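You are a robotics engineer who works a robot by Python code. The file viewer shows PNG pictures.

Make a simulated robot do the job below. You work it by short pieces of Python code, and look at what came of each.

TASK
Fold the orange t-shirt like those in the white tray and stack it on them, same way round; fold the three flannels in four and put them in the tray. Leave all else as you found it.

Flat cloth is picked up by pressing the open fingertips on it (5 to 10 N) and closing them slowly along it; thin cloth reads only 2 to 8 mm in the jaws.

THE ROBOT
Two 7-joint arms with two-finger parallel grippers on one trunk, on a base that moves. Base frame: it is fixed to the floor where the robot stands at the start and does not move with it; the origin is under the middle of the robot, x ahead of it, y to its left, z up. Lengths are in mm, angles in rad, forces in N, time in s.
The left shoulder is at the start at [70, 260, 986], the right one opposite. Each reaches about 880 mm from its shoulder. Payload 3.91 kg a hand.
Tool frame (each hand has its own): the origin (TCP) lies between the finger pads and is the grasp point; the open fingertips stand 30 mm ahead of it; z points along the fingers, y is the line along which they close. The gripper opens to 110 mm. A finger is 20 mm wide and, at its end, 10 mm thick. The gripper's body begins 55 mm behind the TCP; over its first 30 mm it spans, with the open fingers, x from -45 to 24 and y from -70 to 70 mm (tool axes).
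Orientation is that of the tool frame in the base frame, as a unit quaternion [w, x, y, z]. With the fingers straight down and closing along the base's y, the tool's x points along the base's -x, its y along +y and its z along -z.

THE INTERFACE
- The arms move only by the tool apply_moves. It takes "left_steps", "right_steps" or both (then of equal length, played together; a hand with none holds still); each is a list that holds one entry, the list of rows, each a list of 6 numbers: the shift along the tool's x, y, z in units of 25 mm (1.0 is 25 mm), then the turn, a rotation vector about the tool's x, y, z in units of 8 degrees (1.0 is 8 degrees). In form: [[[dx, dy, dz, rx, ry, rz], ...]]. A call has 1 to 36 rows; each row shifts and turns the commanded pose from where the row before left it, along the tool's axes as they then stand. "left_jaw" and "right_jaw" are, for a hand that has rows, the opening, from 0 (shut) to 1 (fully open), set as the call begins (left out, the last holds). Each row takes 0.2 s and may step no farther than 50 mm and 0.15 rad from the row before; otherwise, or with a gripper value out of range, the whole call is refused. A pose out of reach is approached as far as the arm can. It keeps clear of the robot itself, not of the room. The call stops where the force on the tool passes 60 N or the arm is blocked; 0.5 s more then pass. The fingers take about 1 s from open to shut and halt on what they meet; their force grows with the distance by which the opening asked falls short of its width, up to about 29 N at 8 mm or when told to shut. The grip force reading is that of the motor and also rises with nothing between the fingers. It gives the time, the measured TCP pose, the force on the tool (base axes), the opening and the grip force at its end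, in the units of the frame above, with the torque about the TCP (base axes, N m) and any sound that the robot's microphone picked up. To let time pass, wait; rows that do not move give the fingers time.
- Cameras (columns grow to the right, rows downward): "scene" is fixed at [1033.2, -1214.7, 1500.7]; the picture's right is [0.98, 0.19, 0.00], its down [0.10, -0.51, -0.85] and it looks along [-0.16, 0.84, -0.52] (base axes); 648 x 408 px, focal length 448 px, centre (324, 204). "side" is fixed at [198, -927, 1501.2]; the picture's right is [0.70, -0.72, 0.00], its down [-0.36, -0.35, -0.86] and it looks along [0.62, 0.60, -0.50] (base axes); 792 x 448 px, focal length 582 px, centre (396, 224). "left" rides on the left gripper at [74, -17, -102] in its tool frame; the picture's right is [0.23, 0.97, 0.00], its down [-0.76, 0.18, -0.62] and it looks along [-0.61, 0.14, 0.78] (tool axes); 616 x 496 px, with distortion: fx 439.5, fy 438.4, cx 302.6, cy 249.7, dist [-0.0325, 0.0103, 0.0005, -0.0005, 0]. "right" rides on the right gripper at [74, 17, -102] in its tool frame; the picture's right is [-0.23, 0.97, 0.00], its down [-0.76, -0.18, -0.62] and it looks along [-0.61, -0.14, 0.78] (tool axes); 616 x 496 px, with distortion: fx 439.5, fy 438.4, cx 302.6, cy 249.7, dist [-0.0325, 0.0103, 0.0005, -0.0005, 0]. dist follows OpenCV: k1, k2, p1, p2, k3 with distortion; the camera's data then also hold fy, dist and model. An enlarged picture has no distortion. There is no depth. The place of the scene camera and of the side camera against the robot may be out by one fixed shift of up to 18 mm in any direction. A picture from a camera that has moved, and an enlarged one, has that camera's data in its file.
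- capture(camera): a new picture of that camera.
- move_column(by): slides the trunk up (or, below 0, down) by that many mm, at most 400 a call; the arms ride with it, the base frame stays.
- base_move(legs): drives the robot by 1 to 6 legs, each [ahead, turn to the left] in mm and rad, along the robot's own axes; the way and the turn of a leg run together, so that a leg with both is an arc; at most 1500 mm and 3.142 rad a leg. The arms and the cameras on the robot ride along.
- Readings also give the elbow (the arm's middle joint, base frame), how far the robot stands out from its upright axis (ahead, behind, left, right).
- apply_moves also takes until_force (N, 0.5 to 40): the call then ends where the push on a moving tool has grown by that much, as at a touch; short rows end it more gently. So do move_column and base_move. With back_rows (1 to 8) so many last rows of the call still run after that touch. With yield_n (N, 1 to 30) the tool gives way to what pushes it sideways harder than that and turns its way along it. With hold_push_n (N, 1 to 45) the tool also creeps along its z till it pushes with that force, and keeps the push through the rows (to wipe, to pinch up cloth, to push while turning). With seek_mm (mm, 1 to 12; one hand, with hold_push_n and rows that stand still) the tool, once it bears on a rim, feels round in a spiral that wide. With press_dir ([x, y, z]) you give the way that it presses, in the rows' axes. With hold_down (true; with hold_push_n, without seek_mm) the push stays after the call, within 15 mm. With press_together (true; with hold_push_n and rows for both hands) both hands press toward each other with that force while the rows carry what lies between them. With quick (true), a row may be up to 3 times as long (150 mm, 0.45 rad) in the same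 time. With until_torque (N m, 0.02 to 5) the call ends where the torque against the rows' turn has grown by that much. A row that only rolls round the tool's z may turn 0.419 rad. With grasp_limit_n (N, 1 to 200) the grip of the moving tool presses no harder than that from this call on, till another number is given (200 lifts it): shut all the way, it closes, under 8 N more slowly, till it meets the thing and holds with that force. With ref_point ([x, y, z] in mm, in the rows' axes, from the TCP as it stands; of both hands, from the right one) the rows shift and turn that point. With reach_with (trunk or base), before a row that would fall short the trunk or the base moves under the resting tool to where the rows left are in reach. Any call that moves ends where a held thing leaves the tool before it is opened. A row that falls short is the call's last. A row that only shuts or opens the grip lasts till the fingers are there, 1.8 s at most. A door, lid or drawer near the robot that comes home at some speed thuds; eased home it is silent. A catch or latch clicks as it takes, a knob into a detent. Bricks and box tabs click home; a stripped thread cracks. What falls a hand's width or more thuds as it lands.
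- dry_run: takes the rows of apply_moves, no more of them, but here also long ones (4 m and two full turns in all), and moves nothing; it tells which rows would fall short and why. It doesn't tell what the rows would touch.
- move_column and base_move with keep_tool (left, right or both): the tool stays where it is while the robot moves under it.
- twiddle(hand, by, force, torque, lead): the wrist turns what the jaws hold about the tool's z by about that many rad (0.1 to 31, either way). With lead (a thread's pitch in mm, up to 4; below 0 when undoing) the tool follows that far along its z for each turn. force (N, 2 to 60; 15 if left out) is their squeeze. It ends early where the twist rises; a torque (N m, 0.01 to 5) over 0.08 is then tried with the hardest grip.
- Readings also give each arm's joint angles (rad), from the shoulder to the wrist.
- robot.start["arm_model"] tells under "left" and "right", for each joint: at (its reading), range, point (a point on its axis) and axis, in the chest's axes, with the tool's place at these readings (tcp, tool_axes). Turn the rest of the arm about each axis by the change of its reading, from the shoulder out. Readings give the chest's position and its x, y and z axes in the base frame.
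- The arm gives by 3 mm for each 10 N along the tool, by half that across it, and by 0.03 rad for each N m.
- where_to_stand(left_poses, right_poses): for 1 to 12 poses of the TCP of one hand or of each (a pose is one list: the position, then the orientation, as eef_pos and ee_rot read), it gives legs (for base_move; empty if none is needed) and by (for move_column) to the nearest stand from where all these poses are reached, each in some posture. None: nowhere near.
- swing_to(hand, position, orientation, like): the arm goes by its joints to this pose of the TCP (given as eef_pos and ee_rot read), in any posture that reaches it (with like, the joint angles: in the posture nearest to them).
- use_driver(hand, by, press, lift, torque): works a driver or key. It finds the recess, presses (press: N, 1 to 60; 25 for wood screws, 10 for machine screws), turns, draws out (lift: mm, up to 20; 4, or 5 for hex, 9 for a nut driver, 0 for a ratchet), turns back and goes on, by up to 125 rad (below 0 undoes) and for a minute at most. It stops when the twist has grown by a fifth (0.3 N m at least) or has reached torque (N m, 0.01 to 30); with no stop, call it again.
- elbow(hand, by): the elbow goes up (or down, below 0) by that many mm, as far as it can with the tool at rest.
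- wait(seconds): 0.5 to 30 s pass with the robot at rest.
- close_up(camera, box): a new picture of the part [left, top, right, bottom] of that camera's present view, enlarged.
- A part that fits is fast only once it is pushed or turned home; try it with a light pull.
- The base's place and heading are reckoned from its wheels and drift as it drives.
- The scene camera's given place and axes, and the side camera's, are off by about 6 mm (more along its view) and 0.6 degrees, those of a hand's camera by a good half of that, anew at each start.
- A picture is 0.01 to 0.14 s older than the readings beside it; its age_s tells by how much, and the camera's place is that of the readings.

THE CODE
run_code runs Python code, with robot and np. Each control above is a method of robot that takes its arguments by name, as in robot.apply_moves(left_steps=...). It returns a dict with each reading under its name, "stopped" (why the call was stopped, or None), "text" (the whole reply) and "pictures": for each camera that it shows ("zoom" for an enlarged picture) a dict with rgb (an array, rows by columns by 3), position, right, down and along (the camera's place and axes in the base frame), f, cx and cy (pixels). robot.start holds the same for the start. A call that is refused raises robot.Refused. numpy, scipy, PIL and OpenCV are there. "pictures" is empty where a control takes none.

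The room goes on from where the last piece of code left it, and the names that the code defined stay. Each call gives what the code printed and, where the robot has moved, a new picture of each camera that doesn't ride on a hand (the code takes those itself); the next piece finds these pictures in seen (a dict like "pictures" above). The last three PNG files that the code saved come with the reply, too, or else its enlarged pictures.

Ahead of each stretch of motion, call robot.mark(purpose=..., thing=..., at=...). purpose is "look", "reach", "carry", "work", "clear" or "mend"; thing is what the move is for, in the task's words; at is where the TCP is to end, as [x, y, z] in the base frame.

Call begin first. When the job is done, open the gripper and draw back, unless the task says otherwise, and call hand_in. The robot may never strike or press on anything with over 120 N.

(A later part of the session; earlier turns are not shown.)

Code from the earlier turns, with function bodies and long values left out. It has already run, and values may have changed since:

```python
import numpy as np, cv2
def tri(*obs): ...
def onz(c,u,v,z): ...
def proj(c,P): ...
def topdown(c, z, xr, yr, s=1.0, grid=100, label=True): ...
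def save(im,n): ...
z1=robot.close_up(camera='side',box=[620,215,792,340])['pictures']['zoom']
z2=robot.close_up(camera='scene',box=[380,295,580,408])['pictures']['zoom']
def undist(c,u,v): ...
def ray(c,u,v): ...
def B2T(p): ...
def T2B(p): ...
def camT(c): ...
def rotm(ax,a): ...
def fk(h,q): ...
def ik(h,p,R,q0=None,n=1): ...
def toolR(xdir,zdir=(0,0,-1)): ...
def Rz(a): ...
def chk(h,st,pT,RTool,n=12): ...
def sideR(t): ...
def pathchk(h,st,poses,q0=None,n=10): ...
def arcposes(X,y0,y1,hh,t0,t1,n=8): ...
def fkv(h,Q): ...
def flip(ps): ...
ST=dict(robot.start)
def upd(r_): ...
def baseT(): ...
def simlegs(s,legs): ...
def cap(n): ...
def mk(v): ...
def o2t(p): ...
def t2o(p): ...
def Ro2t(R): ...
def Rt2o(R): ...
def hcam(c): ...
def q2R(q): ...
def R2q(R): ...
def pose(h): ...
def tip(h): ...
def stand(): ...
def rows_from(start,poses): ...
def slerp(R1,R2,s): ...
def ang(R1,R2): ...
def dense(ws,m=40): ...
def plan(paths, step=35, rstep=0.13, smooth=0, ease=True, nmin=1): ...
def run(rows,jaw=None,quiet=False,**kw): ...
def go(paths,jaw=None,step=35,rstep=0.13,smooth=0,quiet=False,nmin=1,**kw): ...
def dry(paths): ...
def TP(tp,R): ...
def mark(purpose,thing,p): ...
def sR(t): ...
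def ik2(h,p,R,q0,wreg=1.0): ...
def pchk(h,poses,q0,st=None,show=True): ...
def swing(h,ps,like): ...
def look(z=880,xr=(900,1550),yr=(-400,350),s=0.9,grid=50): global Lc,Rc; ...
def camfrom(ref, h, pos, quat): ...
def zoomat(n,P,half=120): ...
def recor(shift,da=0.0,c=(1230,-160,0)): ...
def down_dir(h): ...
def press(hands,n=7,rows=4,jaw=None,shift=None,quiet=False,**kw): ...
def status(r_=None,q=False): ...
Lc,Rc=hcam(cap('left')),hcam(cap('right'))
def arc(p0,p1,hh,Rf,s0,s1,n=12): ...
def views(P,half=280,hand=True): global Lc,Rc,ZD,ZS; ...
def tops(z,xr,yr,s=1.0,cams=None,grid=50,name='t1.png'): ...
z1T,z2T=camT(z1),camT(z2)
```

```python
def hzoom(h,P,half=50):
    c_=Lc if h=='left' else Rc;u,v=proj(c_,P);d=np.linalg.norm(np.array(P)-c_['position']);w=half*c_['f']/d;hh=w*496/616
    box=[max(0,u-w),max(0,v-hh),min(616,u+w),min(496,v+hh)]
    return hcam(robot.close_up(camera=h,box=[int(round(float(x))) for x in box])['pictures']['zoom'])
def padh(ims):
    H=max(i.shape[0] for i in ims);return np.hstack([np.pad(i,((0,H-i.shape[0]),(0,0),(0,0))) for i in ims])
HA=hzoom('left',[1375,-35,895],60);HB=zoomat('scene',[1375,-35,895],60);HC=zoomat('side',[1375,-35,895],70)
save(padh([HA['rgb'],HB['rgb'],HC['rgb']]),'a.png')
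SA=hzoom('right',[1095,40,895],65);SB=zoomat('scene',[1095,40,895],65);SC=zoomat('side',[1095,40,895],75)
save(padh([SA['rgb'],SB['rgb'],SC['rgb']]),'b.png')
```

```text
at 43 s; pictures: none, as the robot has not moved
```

View /workdir/runs/start0/a.png

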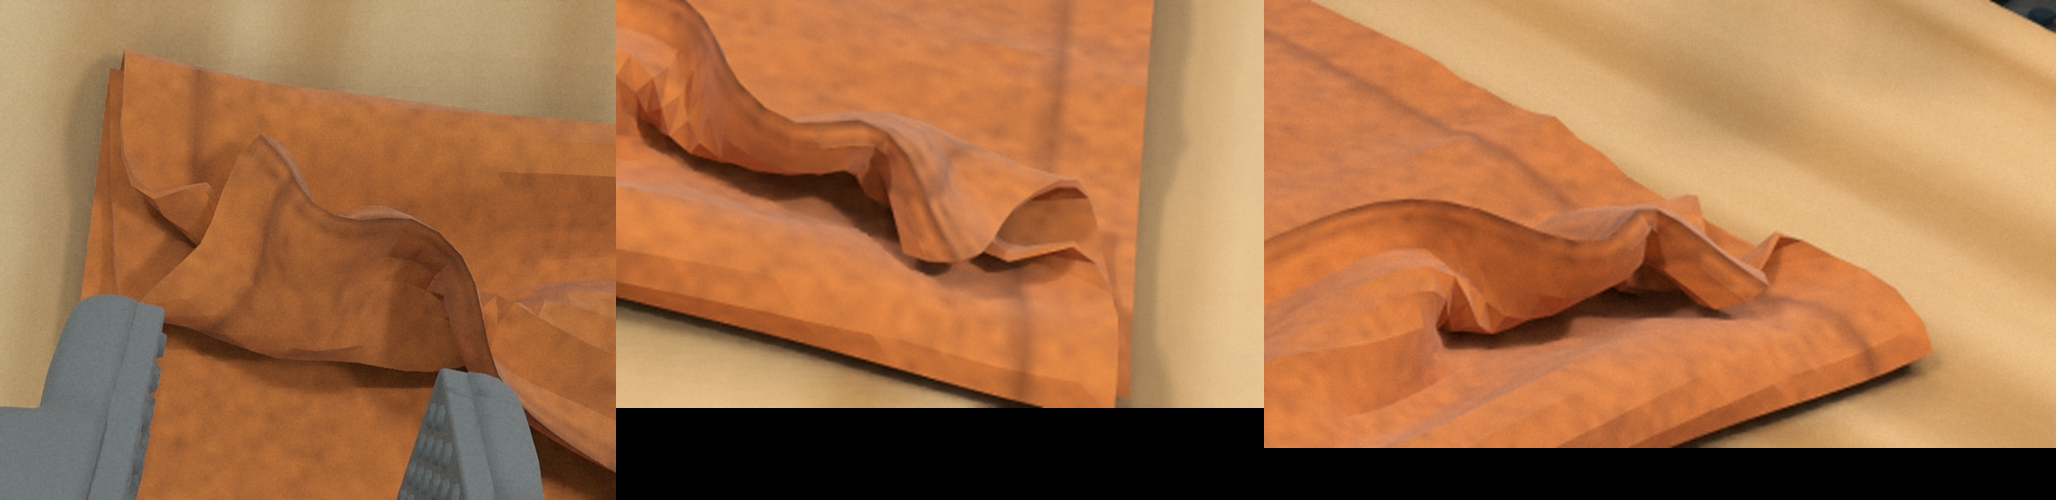

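View /workdir/runs/start0/b.png

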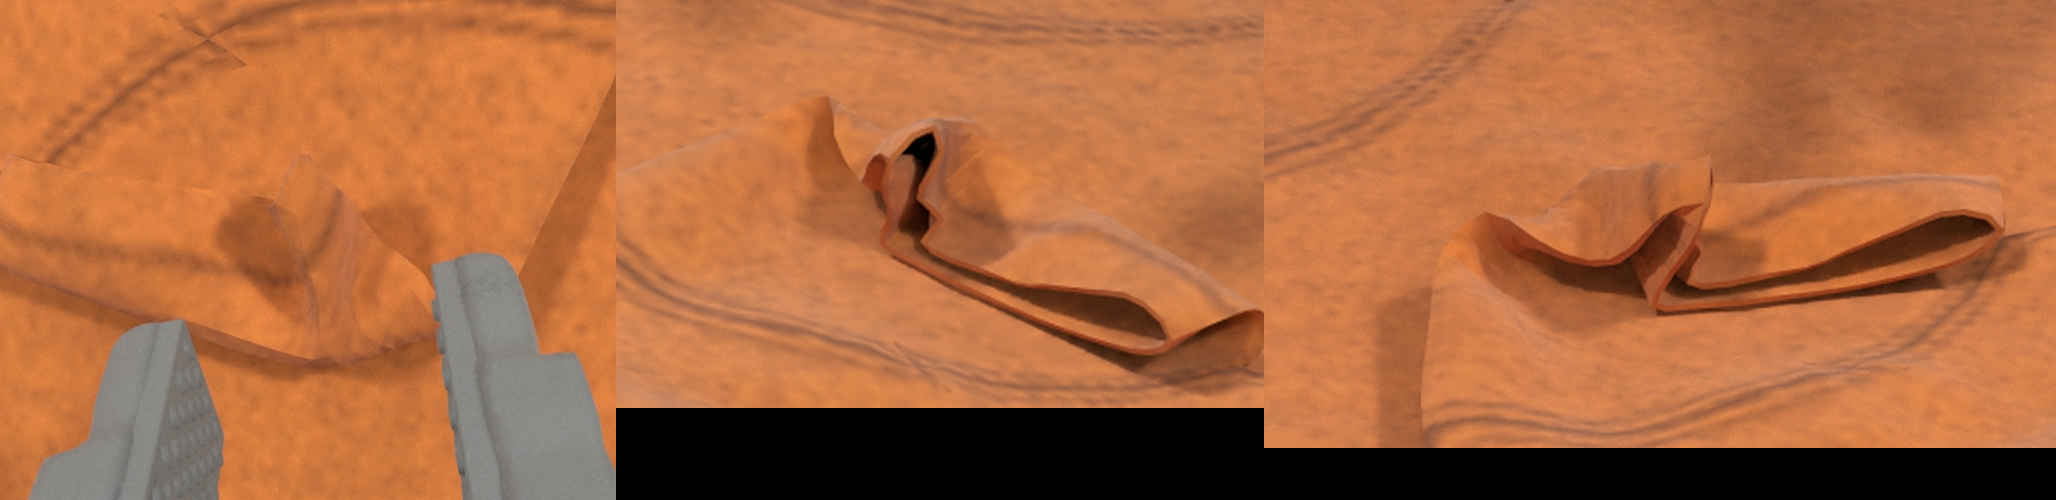

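```python
print('hem corner',tri((HA,262,135),(HB,334,262),(HC,481,305)))
print('hem pleat',tri((HA,300,188),(HB,269,135),(HC,386,212)))
print('hem hump',tri((HA,455,250),(HB,70,10),(HC,150,200)))
print('hem loop',tri((HA,143,303),(HB,465,185)))
print('slv pleat',tri((SA,272,202),(SB,319,130),(SC,446,160)))
print('slv tip',tri((SA,303,153),(SB,268,240),(SC,395,310)))
print('slv pleat back',tri((SA,345,360),(SB,345,120),(SC,325,170)))
print('slv B',tri((SA,8,157),(SB,550,350),(SC,737,225)))
for tl,tr_ in((0,-20),(-10,-30),(-20,-40)):
    print(tl,tr_);dry({'left':[TP([1376,-35,915],sR(tl)),TP([1376,-35,890],sR(tl)),TP([1374,-75,935],sR(10)),TP([1372,-140,900],sR(24))],'right':[TP([1090,45,915],sR(tr_)),TP([1090,45,890],sR(tr_)),TP([1092,-70,990],sR(0)),TP([1093,-205,920],sR(22))]})
```

```text
hem corner (array([1381.51119606,  -51.95101079,  890.31244043]), [6.3, 5.4, 4.8])
hem pleat (array([1370.19004612,  -40.30854419,  904.34551587]), [9.9, 7.0, 4.7])
hem hump (array([1336.05522381,  -29.39770084,  909.65124776]), [16.9, 8.1, 10.7])
hem loop (array([1399.90374202,  -19.30659943,  894.77517698]), [3.7, 3.7])
slv pleat (array([1096.48602267,   28.14690001,  916.54614337]), [0.9, 2.3, 2.4])
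slv tip (array([1088.60760836,   23.51719868,  890.18829238]), [4.6, 3.8, 5.4])
slv pleat back (array([1092.43057559,   62.15371398,  899.11616312]), [0.8, 2.0, 2.4])
slv B (array([1150.58393218,    7.69192013,  895.72021084]), [1.2, 1.5, 1.7])
0 -20
every row is in reach
-10 -30
left hand would fall short: row 1, 2, 3 (row 1: joint 3 at its end (1 is at the shoulder); short by 11.0 mm and 0.087 rad; another posture of the arm reaches the last pose; with reach_with the robot looks for a place from which the rows are in reach)
-20 -40
left hand would fall short: row 1, 2, 3 (row 1: joint 3 at its end (1 is at the shoulder); short by 24.0 mm and 0.244 rad; another posture of the arm reaches the last pose; with reach_with the robot looks for a place from which the rows are in reach)
right hand would fall short: row 1, 2, 3 (row 1: joint 3, 5 at its end (1 is at the shoulder); short by 9.0 mm and 0.105 rad; another posture of the arm reaches the last pose; with reach_with the robot looks for a place from which the rows are in reach)
at 43 s; pictures: scene, side
```

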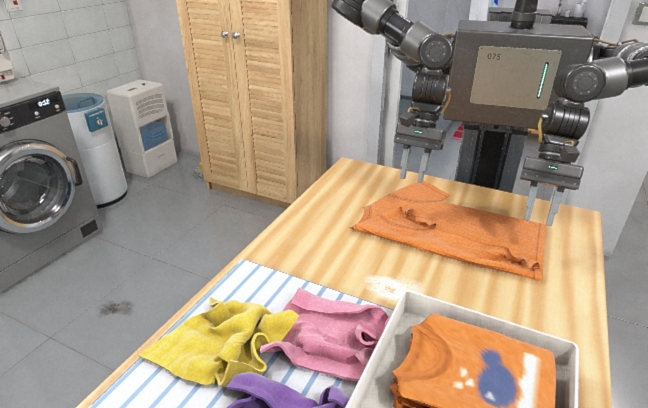

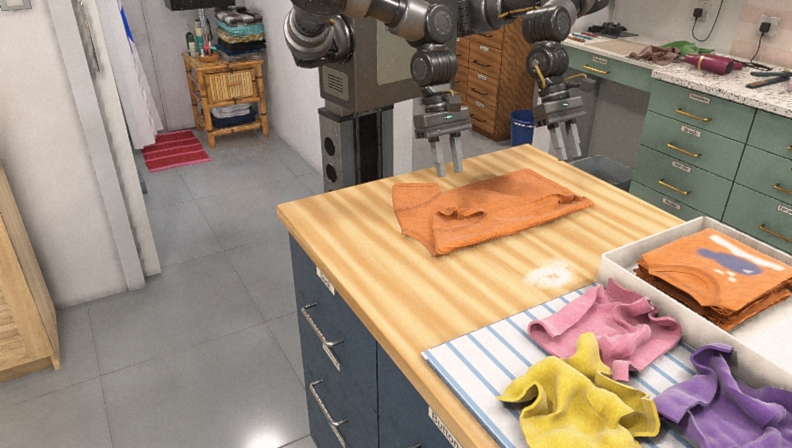

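```python
print(onz(HA,262,135,892).round(1),onz(HA,300,188,903).round(1),onz(HA,455,250,908).round(1))
mark('mend','orange t-shirt far side',[1379,-42,920])
go({'left':[TP([1379,-42,930],sR(3)),TP([1379,-42,890],sR(0))],'right':[TP([1093,28,930],sR(-26)),TP([1093,42,895],sR(-30))]},step=20,rstep=0.13,smooth=8)
views([1230,0,900],200)
```

```text
[1387.2  -54.5  892. ] [1379.2  -44.4  903. ] [1350.   -38.9  908. ]
l tip [1378.9  -41.4  889.1] F [-0.2 -0.4  0.1] w 32.0 gf 0.1 q [1.7, -0.2, -2.3, 0.6, -1.2, 0.7, -0.8]
r tip [1092.7   42.5  894.9] F [ 0.1 -0.5 -0.2] w 32.3 gf 0.1 q [1.8, 0.1, -2.5, 1.1, -1.2, 1.1, -0.6]
t 45.5 stopped None
at 46 s; pictures: scene, side, z.png, h.png
```

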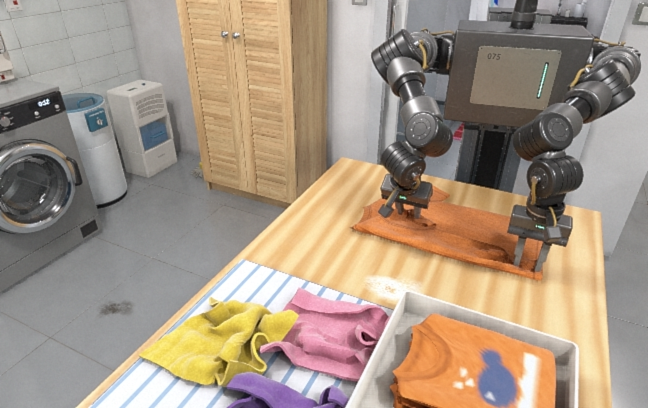

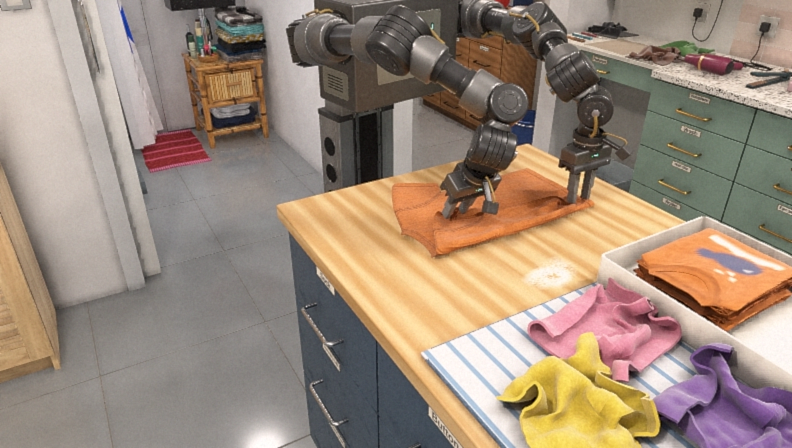

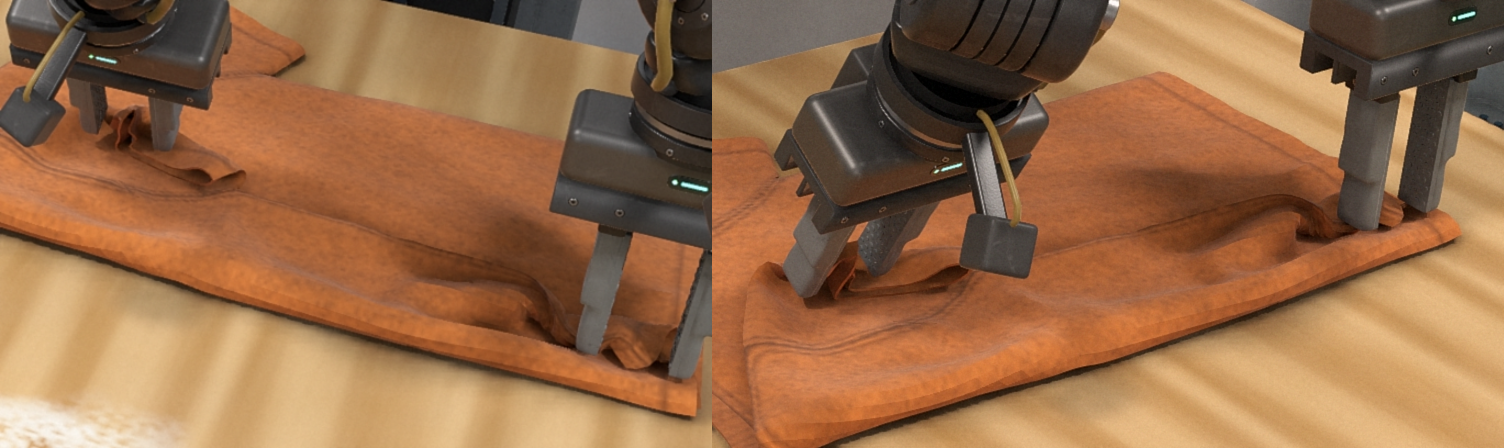

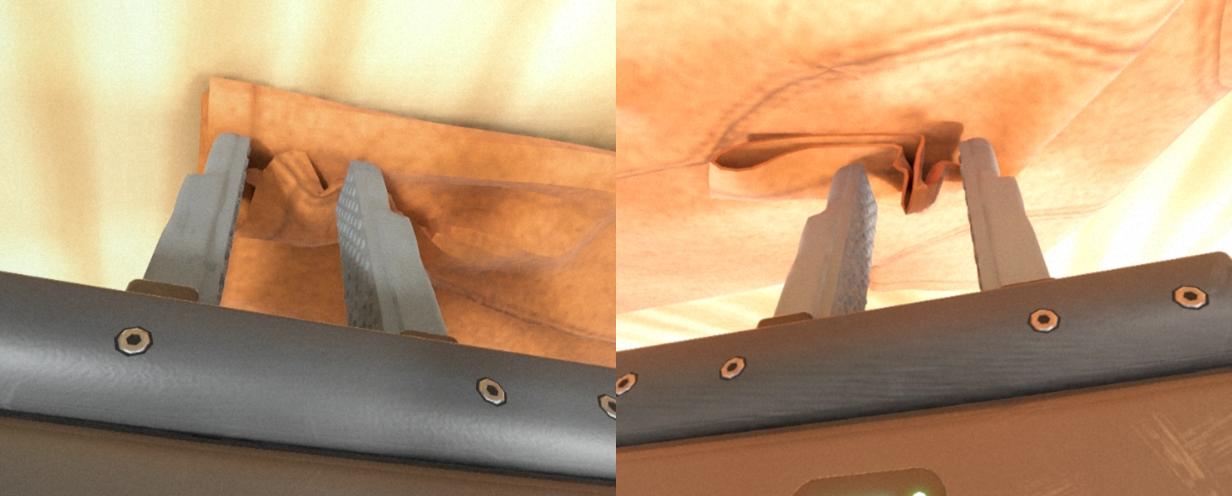

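```python
def hold(hands,n,jaw,**kw): return run({h:[[0]*6]*n for h in hands},jaw=jaw,**kw)
BOTH=('left','right')
hold(BOTH,3,0)
go({'left':[TP([1380,-42,912],sR(3)),TP([1381,-62,934],sR(8)),TP([1382,-102,930],sR(18)),TP([1383,-132,900],sR(22))],
    'right':[TP([1092,25,955],sR(-20)),TP([1090,-60,1002],sR(-3)),TP([1088,-150,982],sR(12)),TP([1087,-200,922],sR(22))]},step=22,rstep=0.1,smooth=14)
views([1200,-40,900],270)
```

```text
l tip [1378.8  -41.5  889.6] F [ 0.2 -0.   0. ] w 3.3 gf 4.3 q [1.7, -0.2, -2.3, 0.6, -1.2, 0.7, -0.8]
r tip [1092.5   41.6  894.7] F [ 0.5 -0.2  0.1] w 3.3 gf 29.0 q [1.8, 0.1, -2.5, 1.1, -1.2, 1.1, -0.6]
t 51.1 stopped None | left_mean force: [0.13, -0.14, 0.02] / right_mean force: [0.28, -0.37, 0.09]
l tip [1383.9 -132.4  899.6] F [-0.1  0.5  0.1] w 3.3 gf 2.9 q [1.7, -0.2, -2.2, 0.7, -1.0, 0.3, -0.7]
r tip [1087.7 -199.8  922.3] F [ 0.2  0.3 -0.2] w 3.3 gf 28.9 q [1.8, 0.2, -2.2, 0.8, -1.0, 0.3, -0.6]
t 54.6 stopped None
at 55 s; pictures: scene, side, z.png, h.png
```

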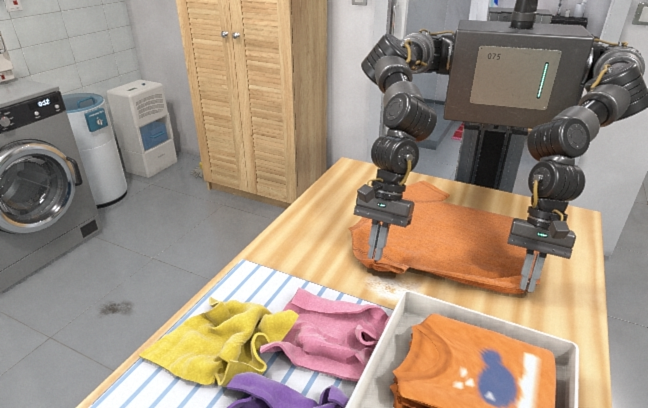

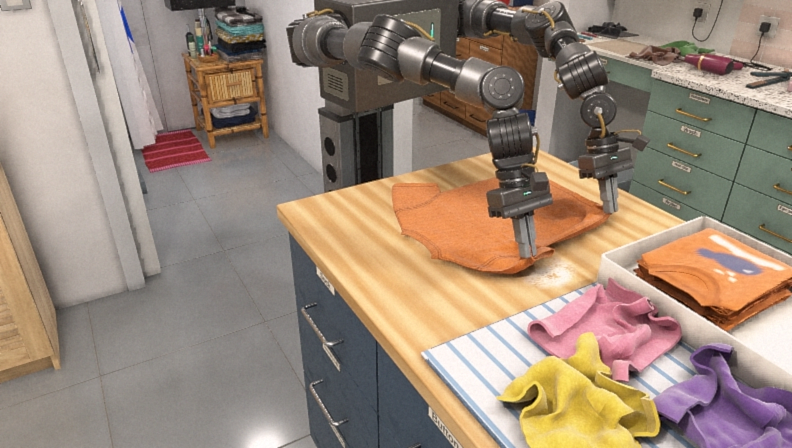

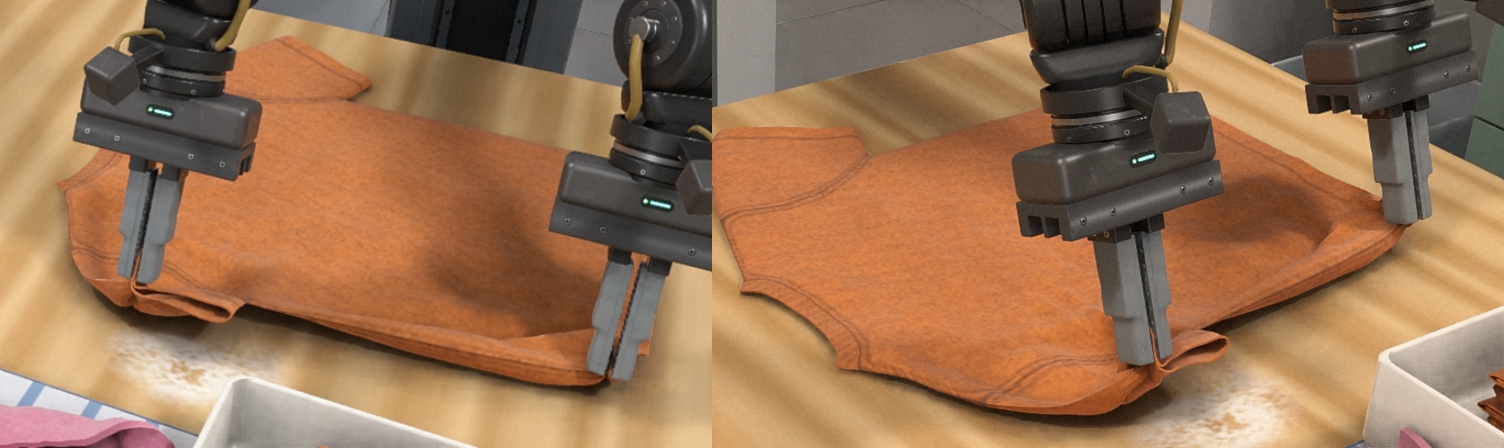

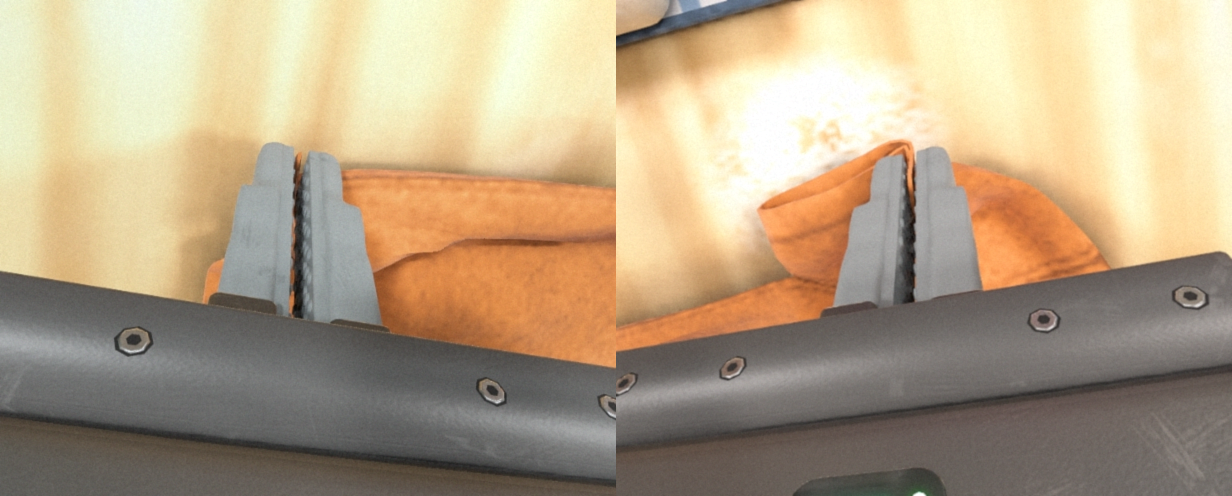

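```python
ZS,ZD=zoomat('scene',[1190,0,880],330),zoomat('side',[1190,0,880],370)
tops(879,(930,1450),(-250,300),1.3)
```

```text
at 55 s; pictures: t1.png
```

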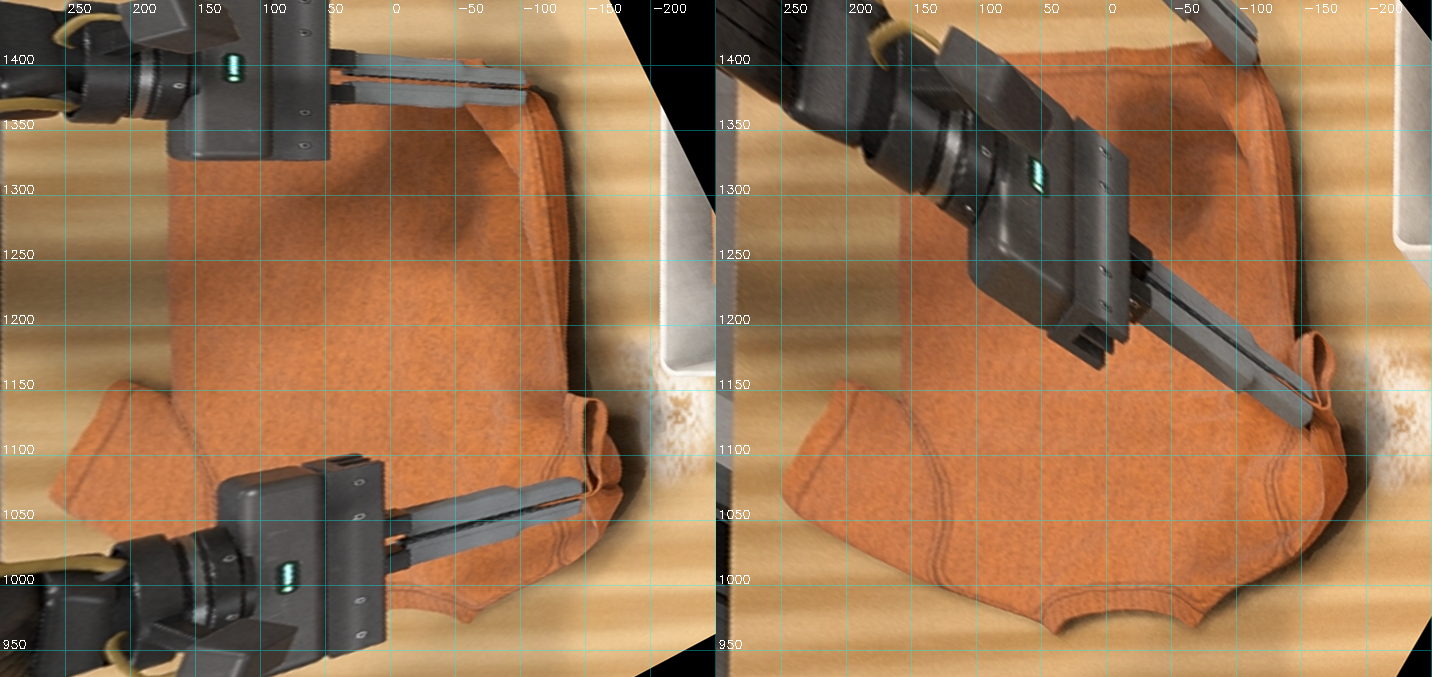

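```python
mark('work','orange t-shirt far side',[1086,40,925])
go({'left':[TP([1383,-108,910],sR(32)),TP([1383,-82,910],sR(45)),TP([1383,-62,901],sR(56))],
    'right':[TP([1087,-135,960],sR(30)),TP([1086,-62,960],sR(40)),TP([1085,2,922],sR(50))]},jaw=0,step=18,rstep=0.08,smooth=14)
views([1200,-40,900],270)
tops(885,(930,1450),(-150,200),1.3,cams=[ZS,ZD,Lc],grid=25)
```

```text
l tip [1381.8  -61.5  901.2] F [-0.2  1.1  1.2] w 3.3 gf 4.0 q [1.7, 0.2, -2.1, 1.7, -0.7, -0.9, -0.3]
r tip [1085.5    2.2  922. ] F [ 0.2  0.4 -0.1] w 3.3 gf 29.5 q [1.9, 0.3, -2.3, 2.2, -1.3, -0.9, 0.6]
t 57.8 stopped None
at 58 s; pictures: scene, side, z.png, h.png, t1.png
```

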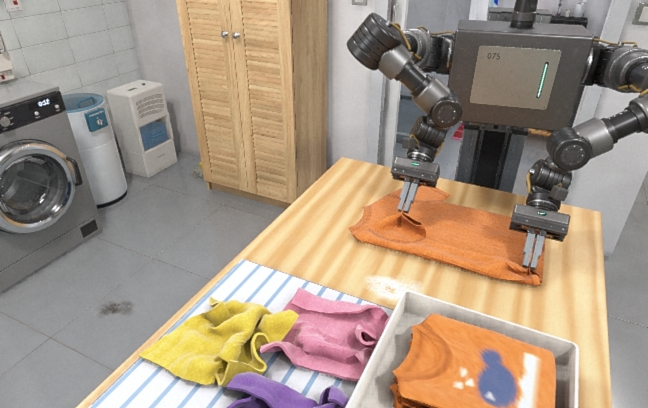

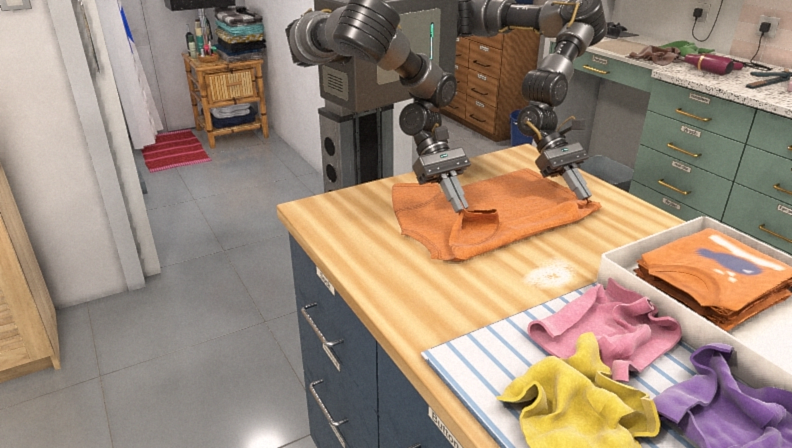

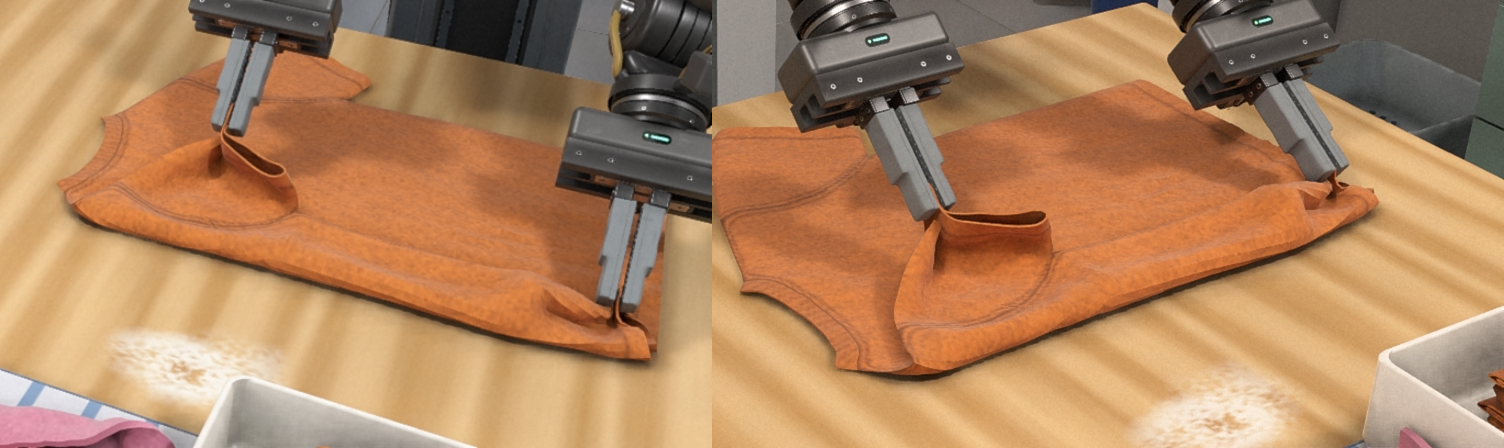

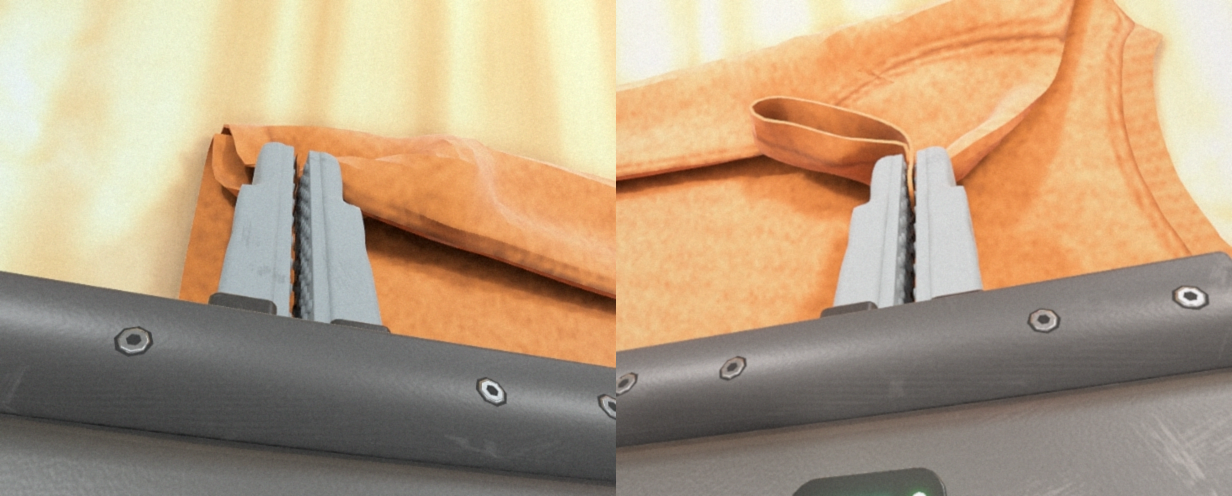

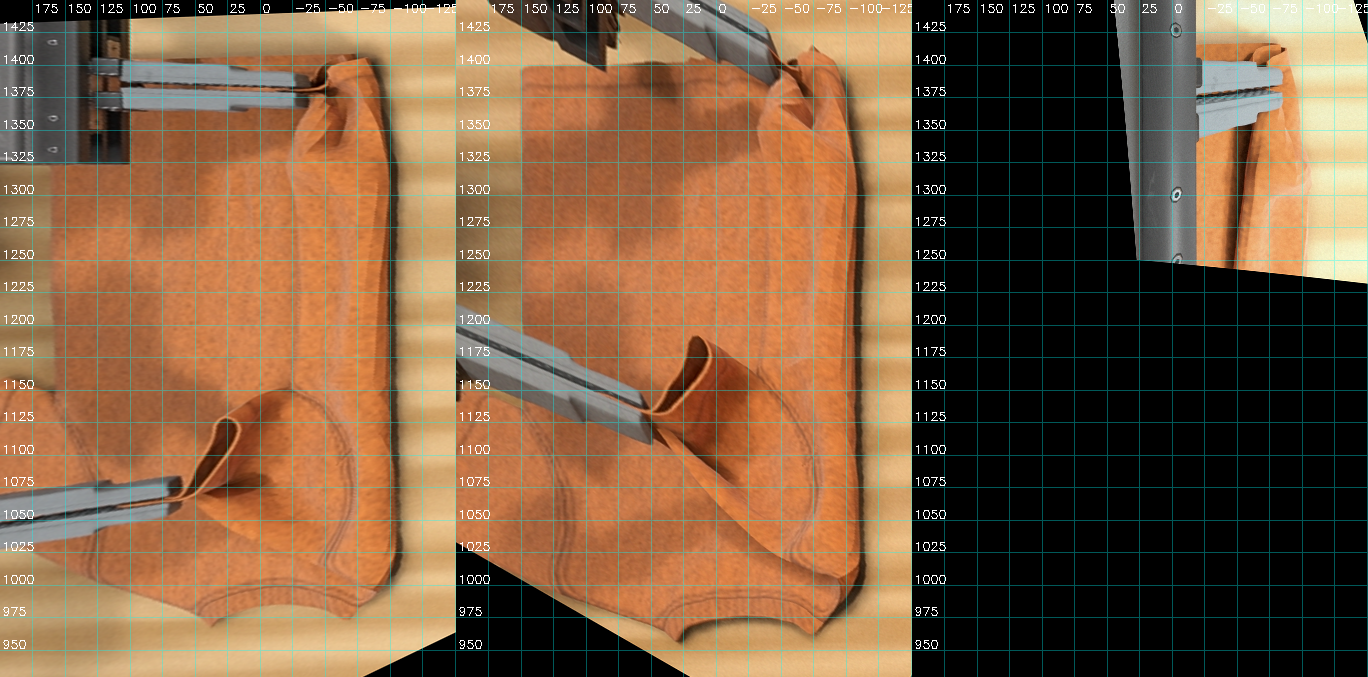

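```python
go({'left':[TP([1382,-59,899],sR(57)),TP([1382,-56,897],sR(58))],'right':[TP([1084,28,910],sR(50)),TP([1083,44,897],sR(50))]},step=14,smooth=10)
mark('clear','orange t-shirt',[1380,0,990])
hold(BOTH,2,26,quiet=True)
go({'left':[TP([1382,-40,906],sR(56)),TP([1382,-25,965],sR(25))],
    'right':[TP([1083,54,908],sR(46)),TP([1083,50,975],sR(18))]},step=25,rstep=0.11,smooth=12)
views([1200,0,900],270)
tops(884,(930,1450),(-130,220),1.5,cams=[Lc,Rc],grid=25)
```

```text
l tip [1382.5  -55.5  897.2] F [0.3 0.6 1.2] w 3.3 gf 4.5 q [1.7, 0.2, -2.2, 1.7, -0.7, -0.9, -0.3]
r tip [1083.6   43.4  897.4] F [ 0.3 -0.3  0.4] w 3.3 gf 29.2 q [1.9, 0.0, -2.5, 2.3, -1.3, -0.9, 1.0]
t 59.3 stopped None
l tip [1382.1  -25.8  965. ] F [0.3 0.3 0.2] w 26.4 gf 0.0 q [1.9, 0.1, -1.9, 1.5, -1.1, -0.1, -0.4]
r tip [1083.3   49.6  974.7] F [ 0.1  0.2 -0.2] w 26.4 gf 0.2 q [2.1, 0.5, -2.2, 2.1, -1.1, -0.0, 0.1]
t 61.9 stopped None
at 62 s; pictures: scene, side, z.png, h.png, t1.png
```

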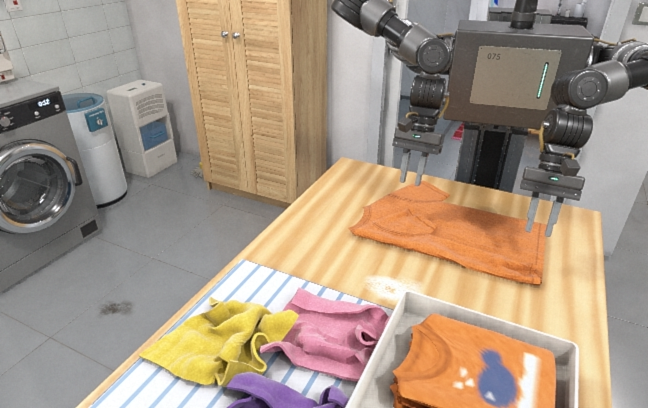

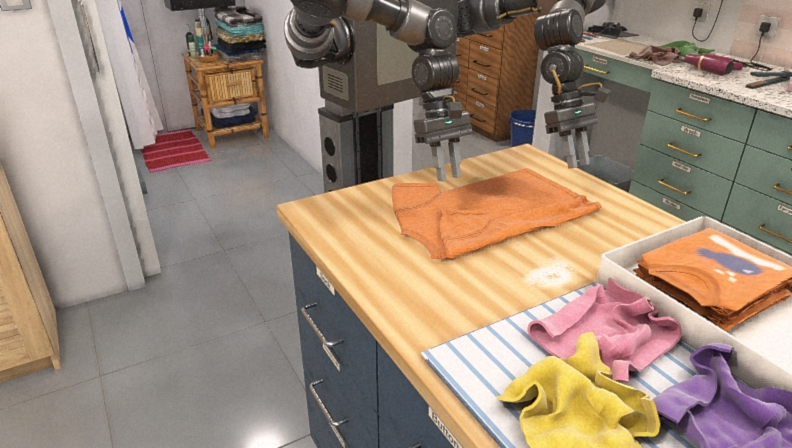

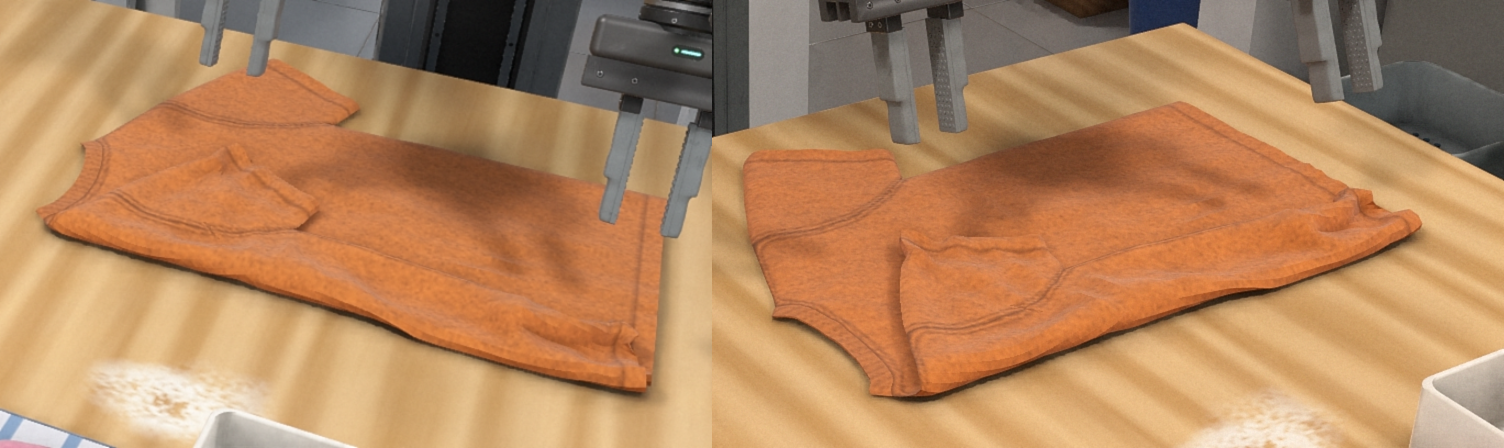

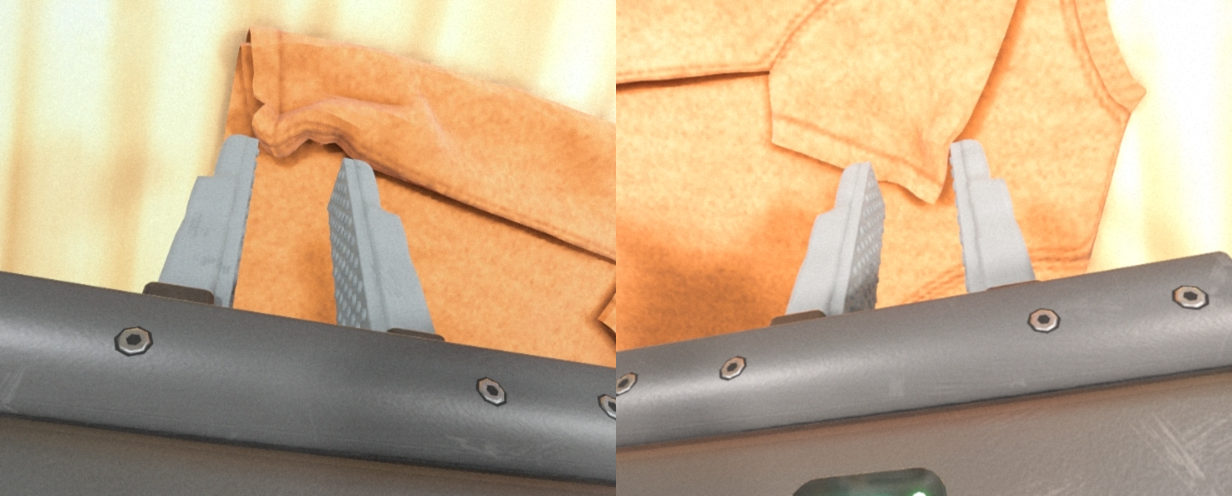

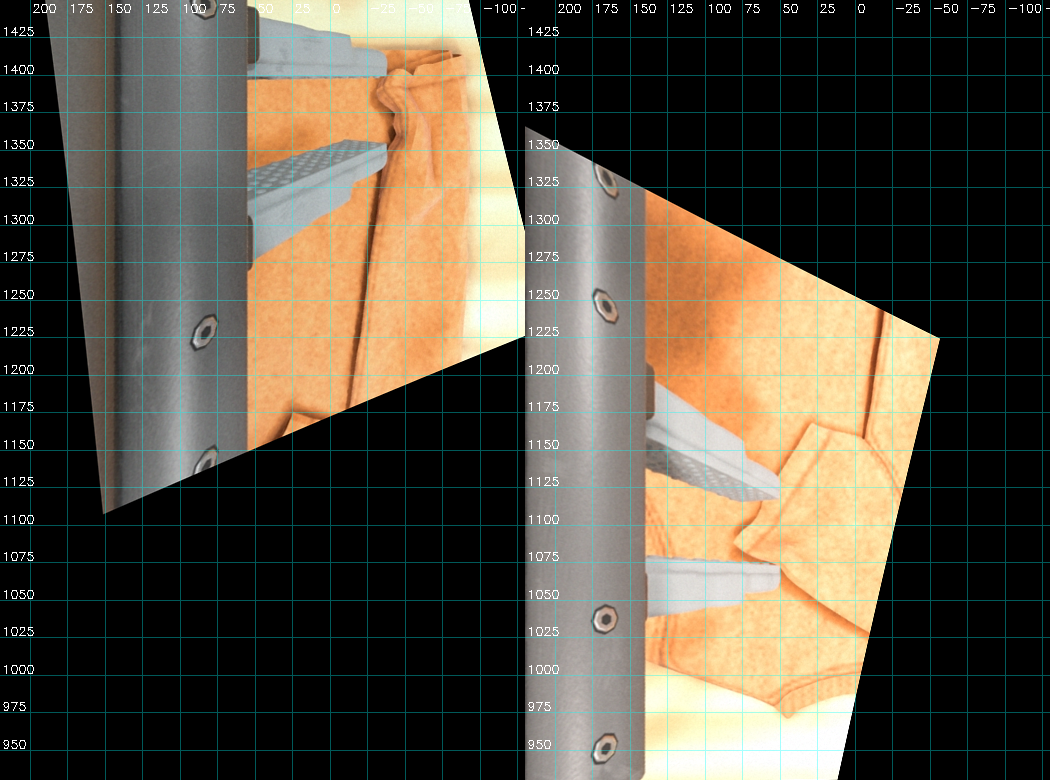

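```python
def yR(h,t):  # closing along Y, camera outward, fingers leaning to -Y by t deg
    return rotm((1,0,0),-np.radians(t))@toolR((1,0,0) if h=='left' else (-1,0,0))
print(yR('left',20)[:,2])
s=stand()
for back in (60,80,100):
    st=(s[0]-back*np.cos(np.radians(s[2])),s[1]-back*np.sin(np.radians(s[2])),s[2],s[3]);print('back',back)
    pchk('left',[TP([1400,141,960],yR('left',0)),TP([1400,141,876],yR('left',0)),TP([1400,95,910],yR('left',-5)),TP([1400,58,892],yR('left',-15)),TP([1400,30,888],yR('left',-10))],ST['left_joint angles'],st)
    pchk('right',[TP([1075,225,960],yR('right',0)),TP([1075,225,876],yR('right',0)),TP([1075,90,960],yR('right',-5)),TP([1075,-35,895],yR('right',-12)),TP([1075,-65,892],yR('right',-5))],ST['right_joint angles'],st)
```

```text
[ 0.         -0.34202014 -0.93969262]
back 60
left [1400  141  990] 0.0 [ 2.05  0.15 -2.15  1.62 -1.05  0.45  1.29] elbow [1563  304 1340]
left [1400  141  906] 0.0 [ 1.87  0.15 -2.14  1.59 -1.04  0.28  1.27] elbow [1567  280 1274]
left [1400   92  940] 0.0 [ 1.89  0.02 -2.21  1.23 -1.11  0.58  1.06] elbow [1520  274 1282]
left [1400   50  921] 11.2 [ 1.74 -0.24 -2.55  0.63 -1.2   1.05  0.72] elbow [1431  263 1215]
left [1400   25  918] 12.1 [ 1.71 -0.24 -2.55  0.57 -1.14  1.    0.75] elbow [1429  263 1207]
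right [1075  225  990] 0.0 [ 2.17  0.48 -2.14  2.27 -1.04  0.24  1.86] elbow [ 862  240 1362]
right [1075  225  906] 0.0 [ 1.93  0.47 -2.15  2.24 -1.06  0.01  1.83] elbow [ 871  205 1288]
right [1075   87  990] 0.0 [ 2.06  0.39 -2.22  1.63 -1.12  0.51  1.34] elbow [ 898  216 1334]
right [1075  -41  924] 12.7 [ 1.72  0.02 -2.55  0.57 -1.22  1.    0.74] elbow [1034  185 1210]
right [1075  -68  922] 8.9 [ 1.69  0.01 -2.55  0.5  -1.15  0.94  0.77] elbow [1037  185 1202]
back 80
left [1400  141  990] 0.0 [ 2.03  0.12 -2.16  1.52 -1.06  0.48  1.23] elbow [1552  319 1334]
left [1400  141  906] 0.0 [ 1.85  0.13 -2.15  1.49 -1.05  0.32  1.21] elbow [1556  297 1269]
left [1400   92  940] 0.0 [ 1.86 -0.02 -2.24  1.09 -1.13  0.64  0.97] elbow [1501  290 1271]
left [1400   50  921] 22.3 [ 1.73 -0.23 -2.55  0.6  -1.16  1.04  0.74] elbow [1431  282 1212]
left [1400   25  918] 23.3 [ 1.71 -0.24 -2.55  0.54 -1.1   0.99  0.77] elbow [1429  282 1204]
right [1075  225  990] 0.0 [ 2.16  0.48 -2.14  2.2  -1.05  0.26  1.8 ] elbow [ 861  257 1359]
right [1075  225  906] 0.0 [ 1.93  0.47 -2.15  2.16 -1.06  0.05  1.77] elbow [ 869  224 1286]
right [1075   87  990] 0.0 [ 2.04  0.35 -2.23  1.53 -1.13  0.54  1.28] elbow [ 908  232 1329]
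right [1075  -41  924] 24.1 [ 1.71  0.02 -2.55  0.54 -1.17  0.99  0.76] elbow [1031  204 1207]
right [1075  -68  922] 20.5 [ 1.69  0.01 -2.55  0.47 -1.09  0.93  0.8 ] elbow [1034  204 1199]
back 100
left [1400  141  990] 0.0 [ 2.01  0.1  -2.18  1.41 -1.08  0.52  1.16] elbow [1539  333 1327]
left [1400  141  906] 0.0 [ 1.84  0.1  -2.16  1.38 -1.06  0.36  1.14] elbow [1544  314 1264]
left [1400   92  940] 0.0 [ 1.83 -0.08 -2.3   0.92 -1.16  0.71  0.87] elbow [1476  306 1258]
left [1400   50  921] 33.4 [ 1.72 -0.22 -2.55  0.57 -1.12  1.02  0.75] elbow [1431  301 1209]
left [1400   25  918] 34.6 [ 1.7  -0.23 -2.55  0.51 -1.05  0.97  0.78] elbow [1429  301 1201]
right [1075  225  990] 0.0 [ 2.14  0.46 -2.15  2.12 -1.06  0.28  1.73] elbow [ 862  274 1356]
right [1075  225  906] 0.0 [ 1.92  0.46 -2.15  2.08 -1.06  0.08  1.71] elbow [ 869  243 1285]
right [1075   87  990] 0.0 [ 2.02  0.31 -2.25  1.42 -1.14  0.58  1.21] elbow [ 920  247 1323]
right [1075  -41  924] 35.5 [ 1.7   0.02 -2.55  0.51 -1.12  0.98  0.79] elbow [1027  224 1204]
right [1075  -68  922] 32.2 [ 1.68  0.01 -2.55  0.45 -1.04  0.92  0.82] elbow [1030  224 1195]
at 62 s; pictures: none, as the robot has not moved
```

```python
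dry({'left':[TP([1400,141,960],yR('left',0)),TP([1400,141,874],yR('left',0)),TP([1400,95,910],yR('left',-8)),TP([1400,58,892],yR('left',-18)),TP([1400,30,888],yR('left',-12))],
     'right':[TP([1075,225,960],yR('right',0)),TP([1075,225,874],yR('right',0)),TP([1075,90,960],yR('right',-5)),TP([1075,-35,895],yR('right',-15)),TP([1075,-65,892],yR('right',-8))]})
pchk('right',[TP([1075,225,960],yR('right',0)),TP([1075,225,876],yR('right',0))],ST['right_joint angles']);
```

```text
every row is in reach
right [1075  225  990] 0.2 [ 2.26  0.44 -2.2   2.49 -0.92  0.16  2.06] elbow [ 882  196 1391]
right [1075  225  906] 0.0 [ 1.94  0.44 -2.16  2.45 -1.05 -0.09  2.04] elbow [ 891  145 1292]
at 62 s; pictures: scene, side
```

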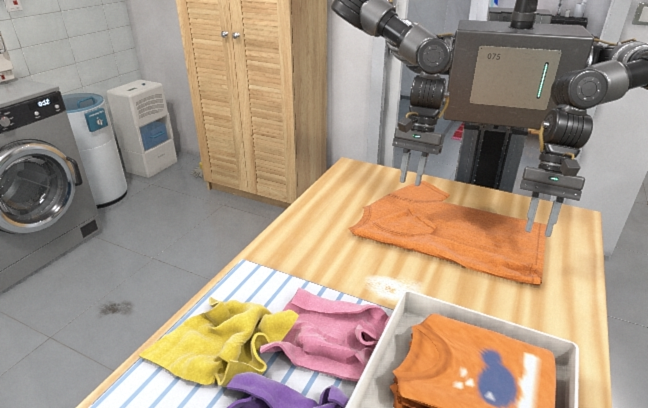

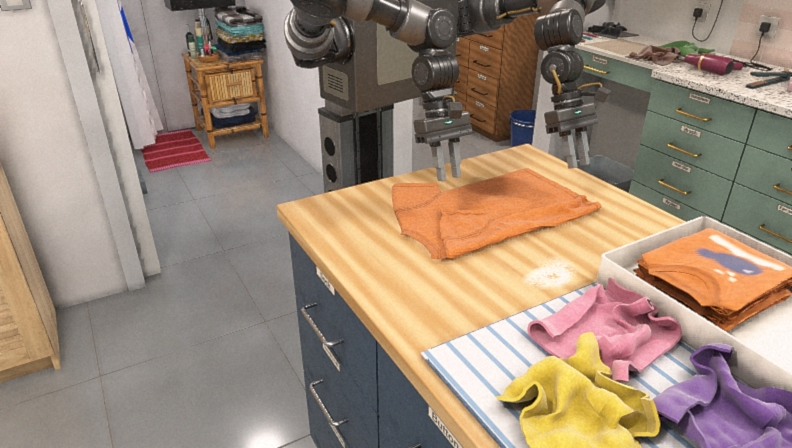

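```python
mark('reach','orange t-shirt near edge',[1400,141,906])
go({'left':[TP([1400,141,925],yR('left',0))],'right':[TP([1075,225,925],yR('right',0))]},step=30,rstep=0.14)
Lc,Rc=hcam(cap('left')),hcam(cap('right'));save(np.hstack([Lc['rgb'],Rc['rgb']]),'h.png')
save(padh([topdown(Lc,879,(1270,1450),(40,220),3,grid=20),topdown(Rc,879,(1000,1180),(120,300),3,grid=20)]),'t1.png')
```

```text
l tip [1400.8  141.1  924.1] F [ 0.4 -0.6  0.2] w 26.4 gf 0.0 q [1.9, 0.2, -1.9, 1.9, -1.2, 0.2, 1.4]
r tip [1075.2  225.5  925.4] F [ 0.2 -0.4 -0.1] w 26.4 gf 0.0 q [2.1, 0.5, -2.1, 2.5, -1.0, 0.1, 2.1]
t 65.0 stopped None
at 65 s; pictures: scene, side, h.png, t1.png
```

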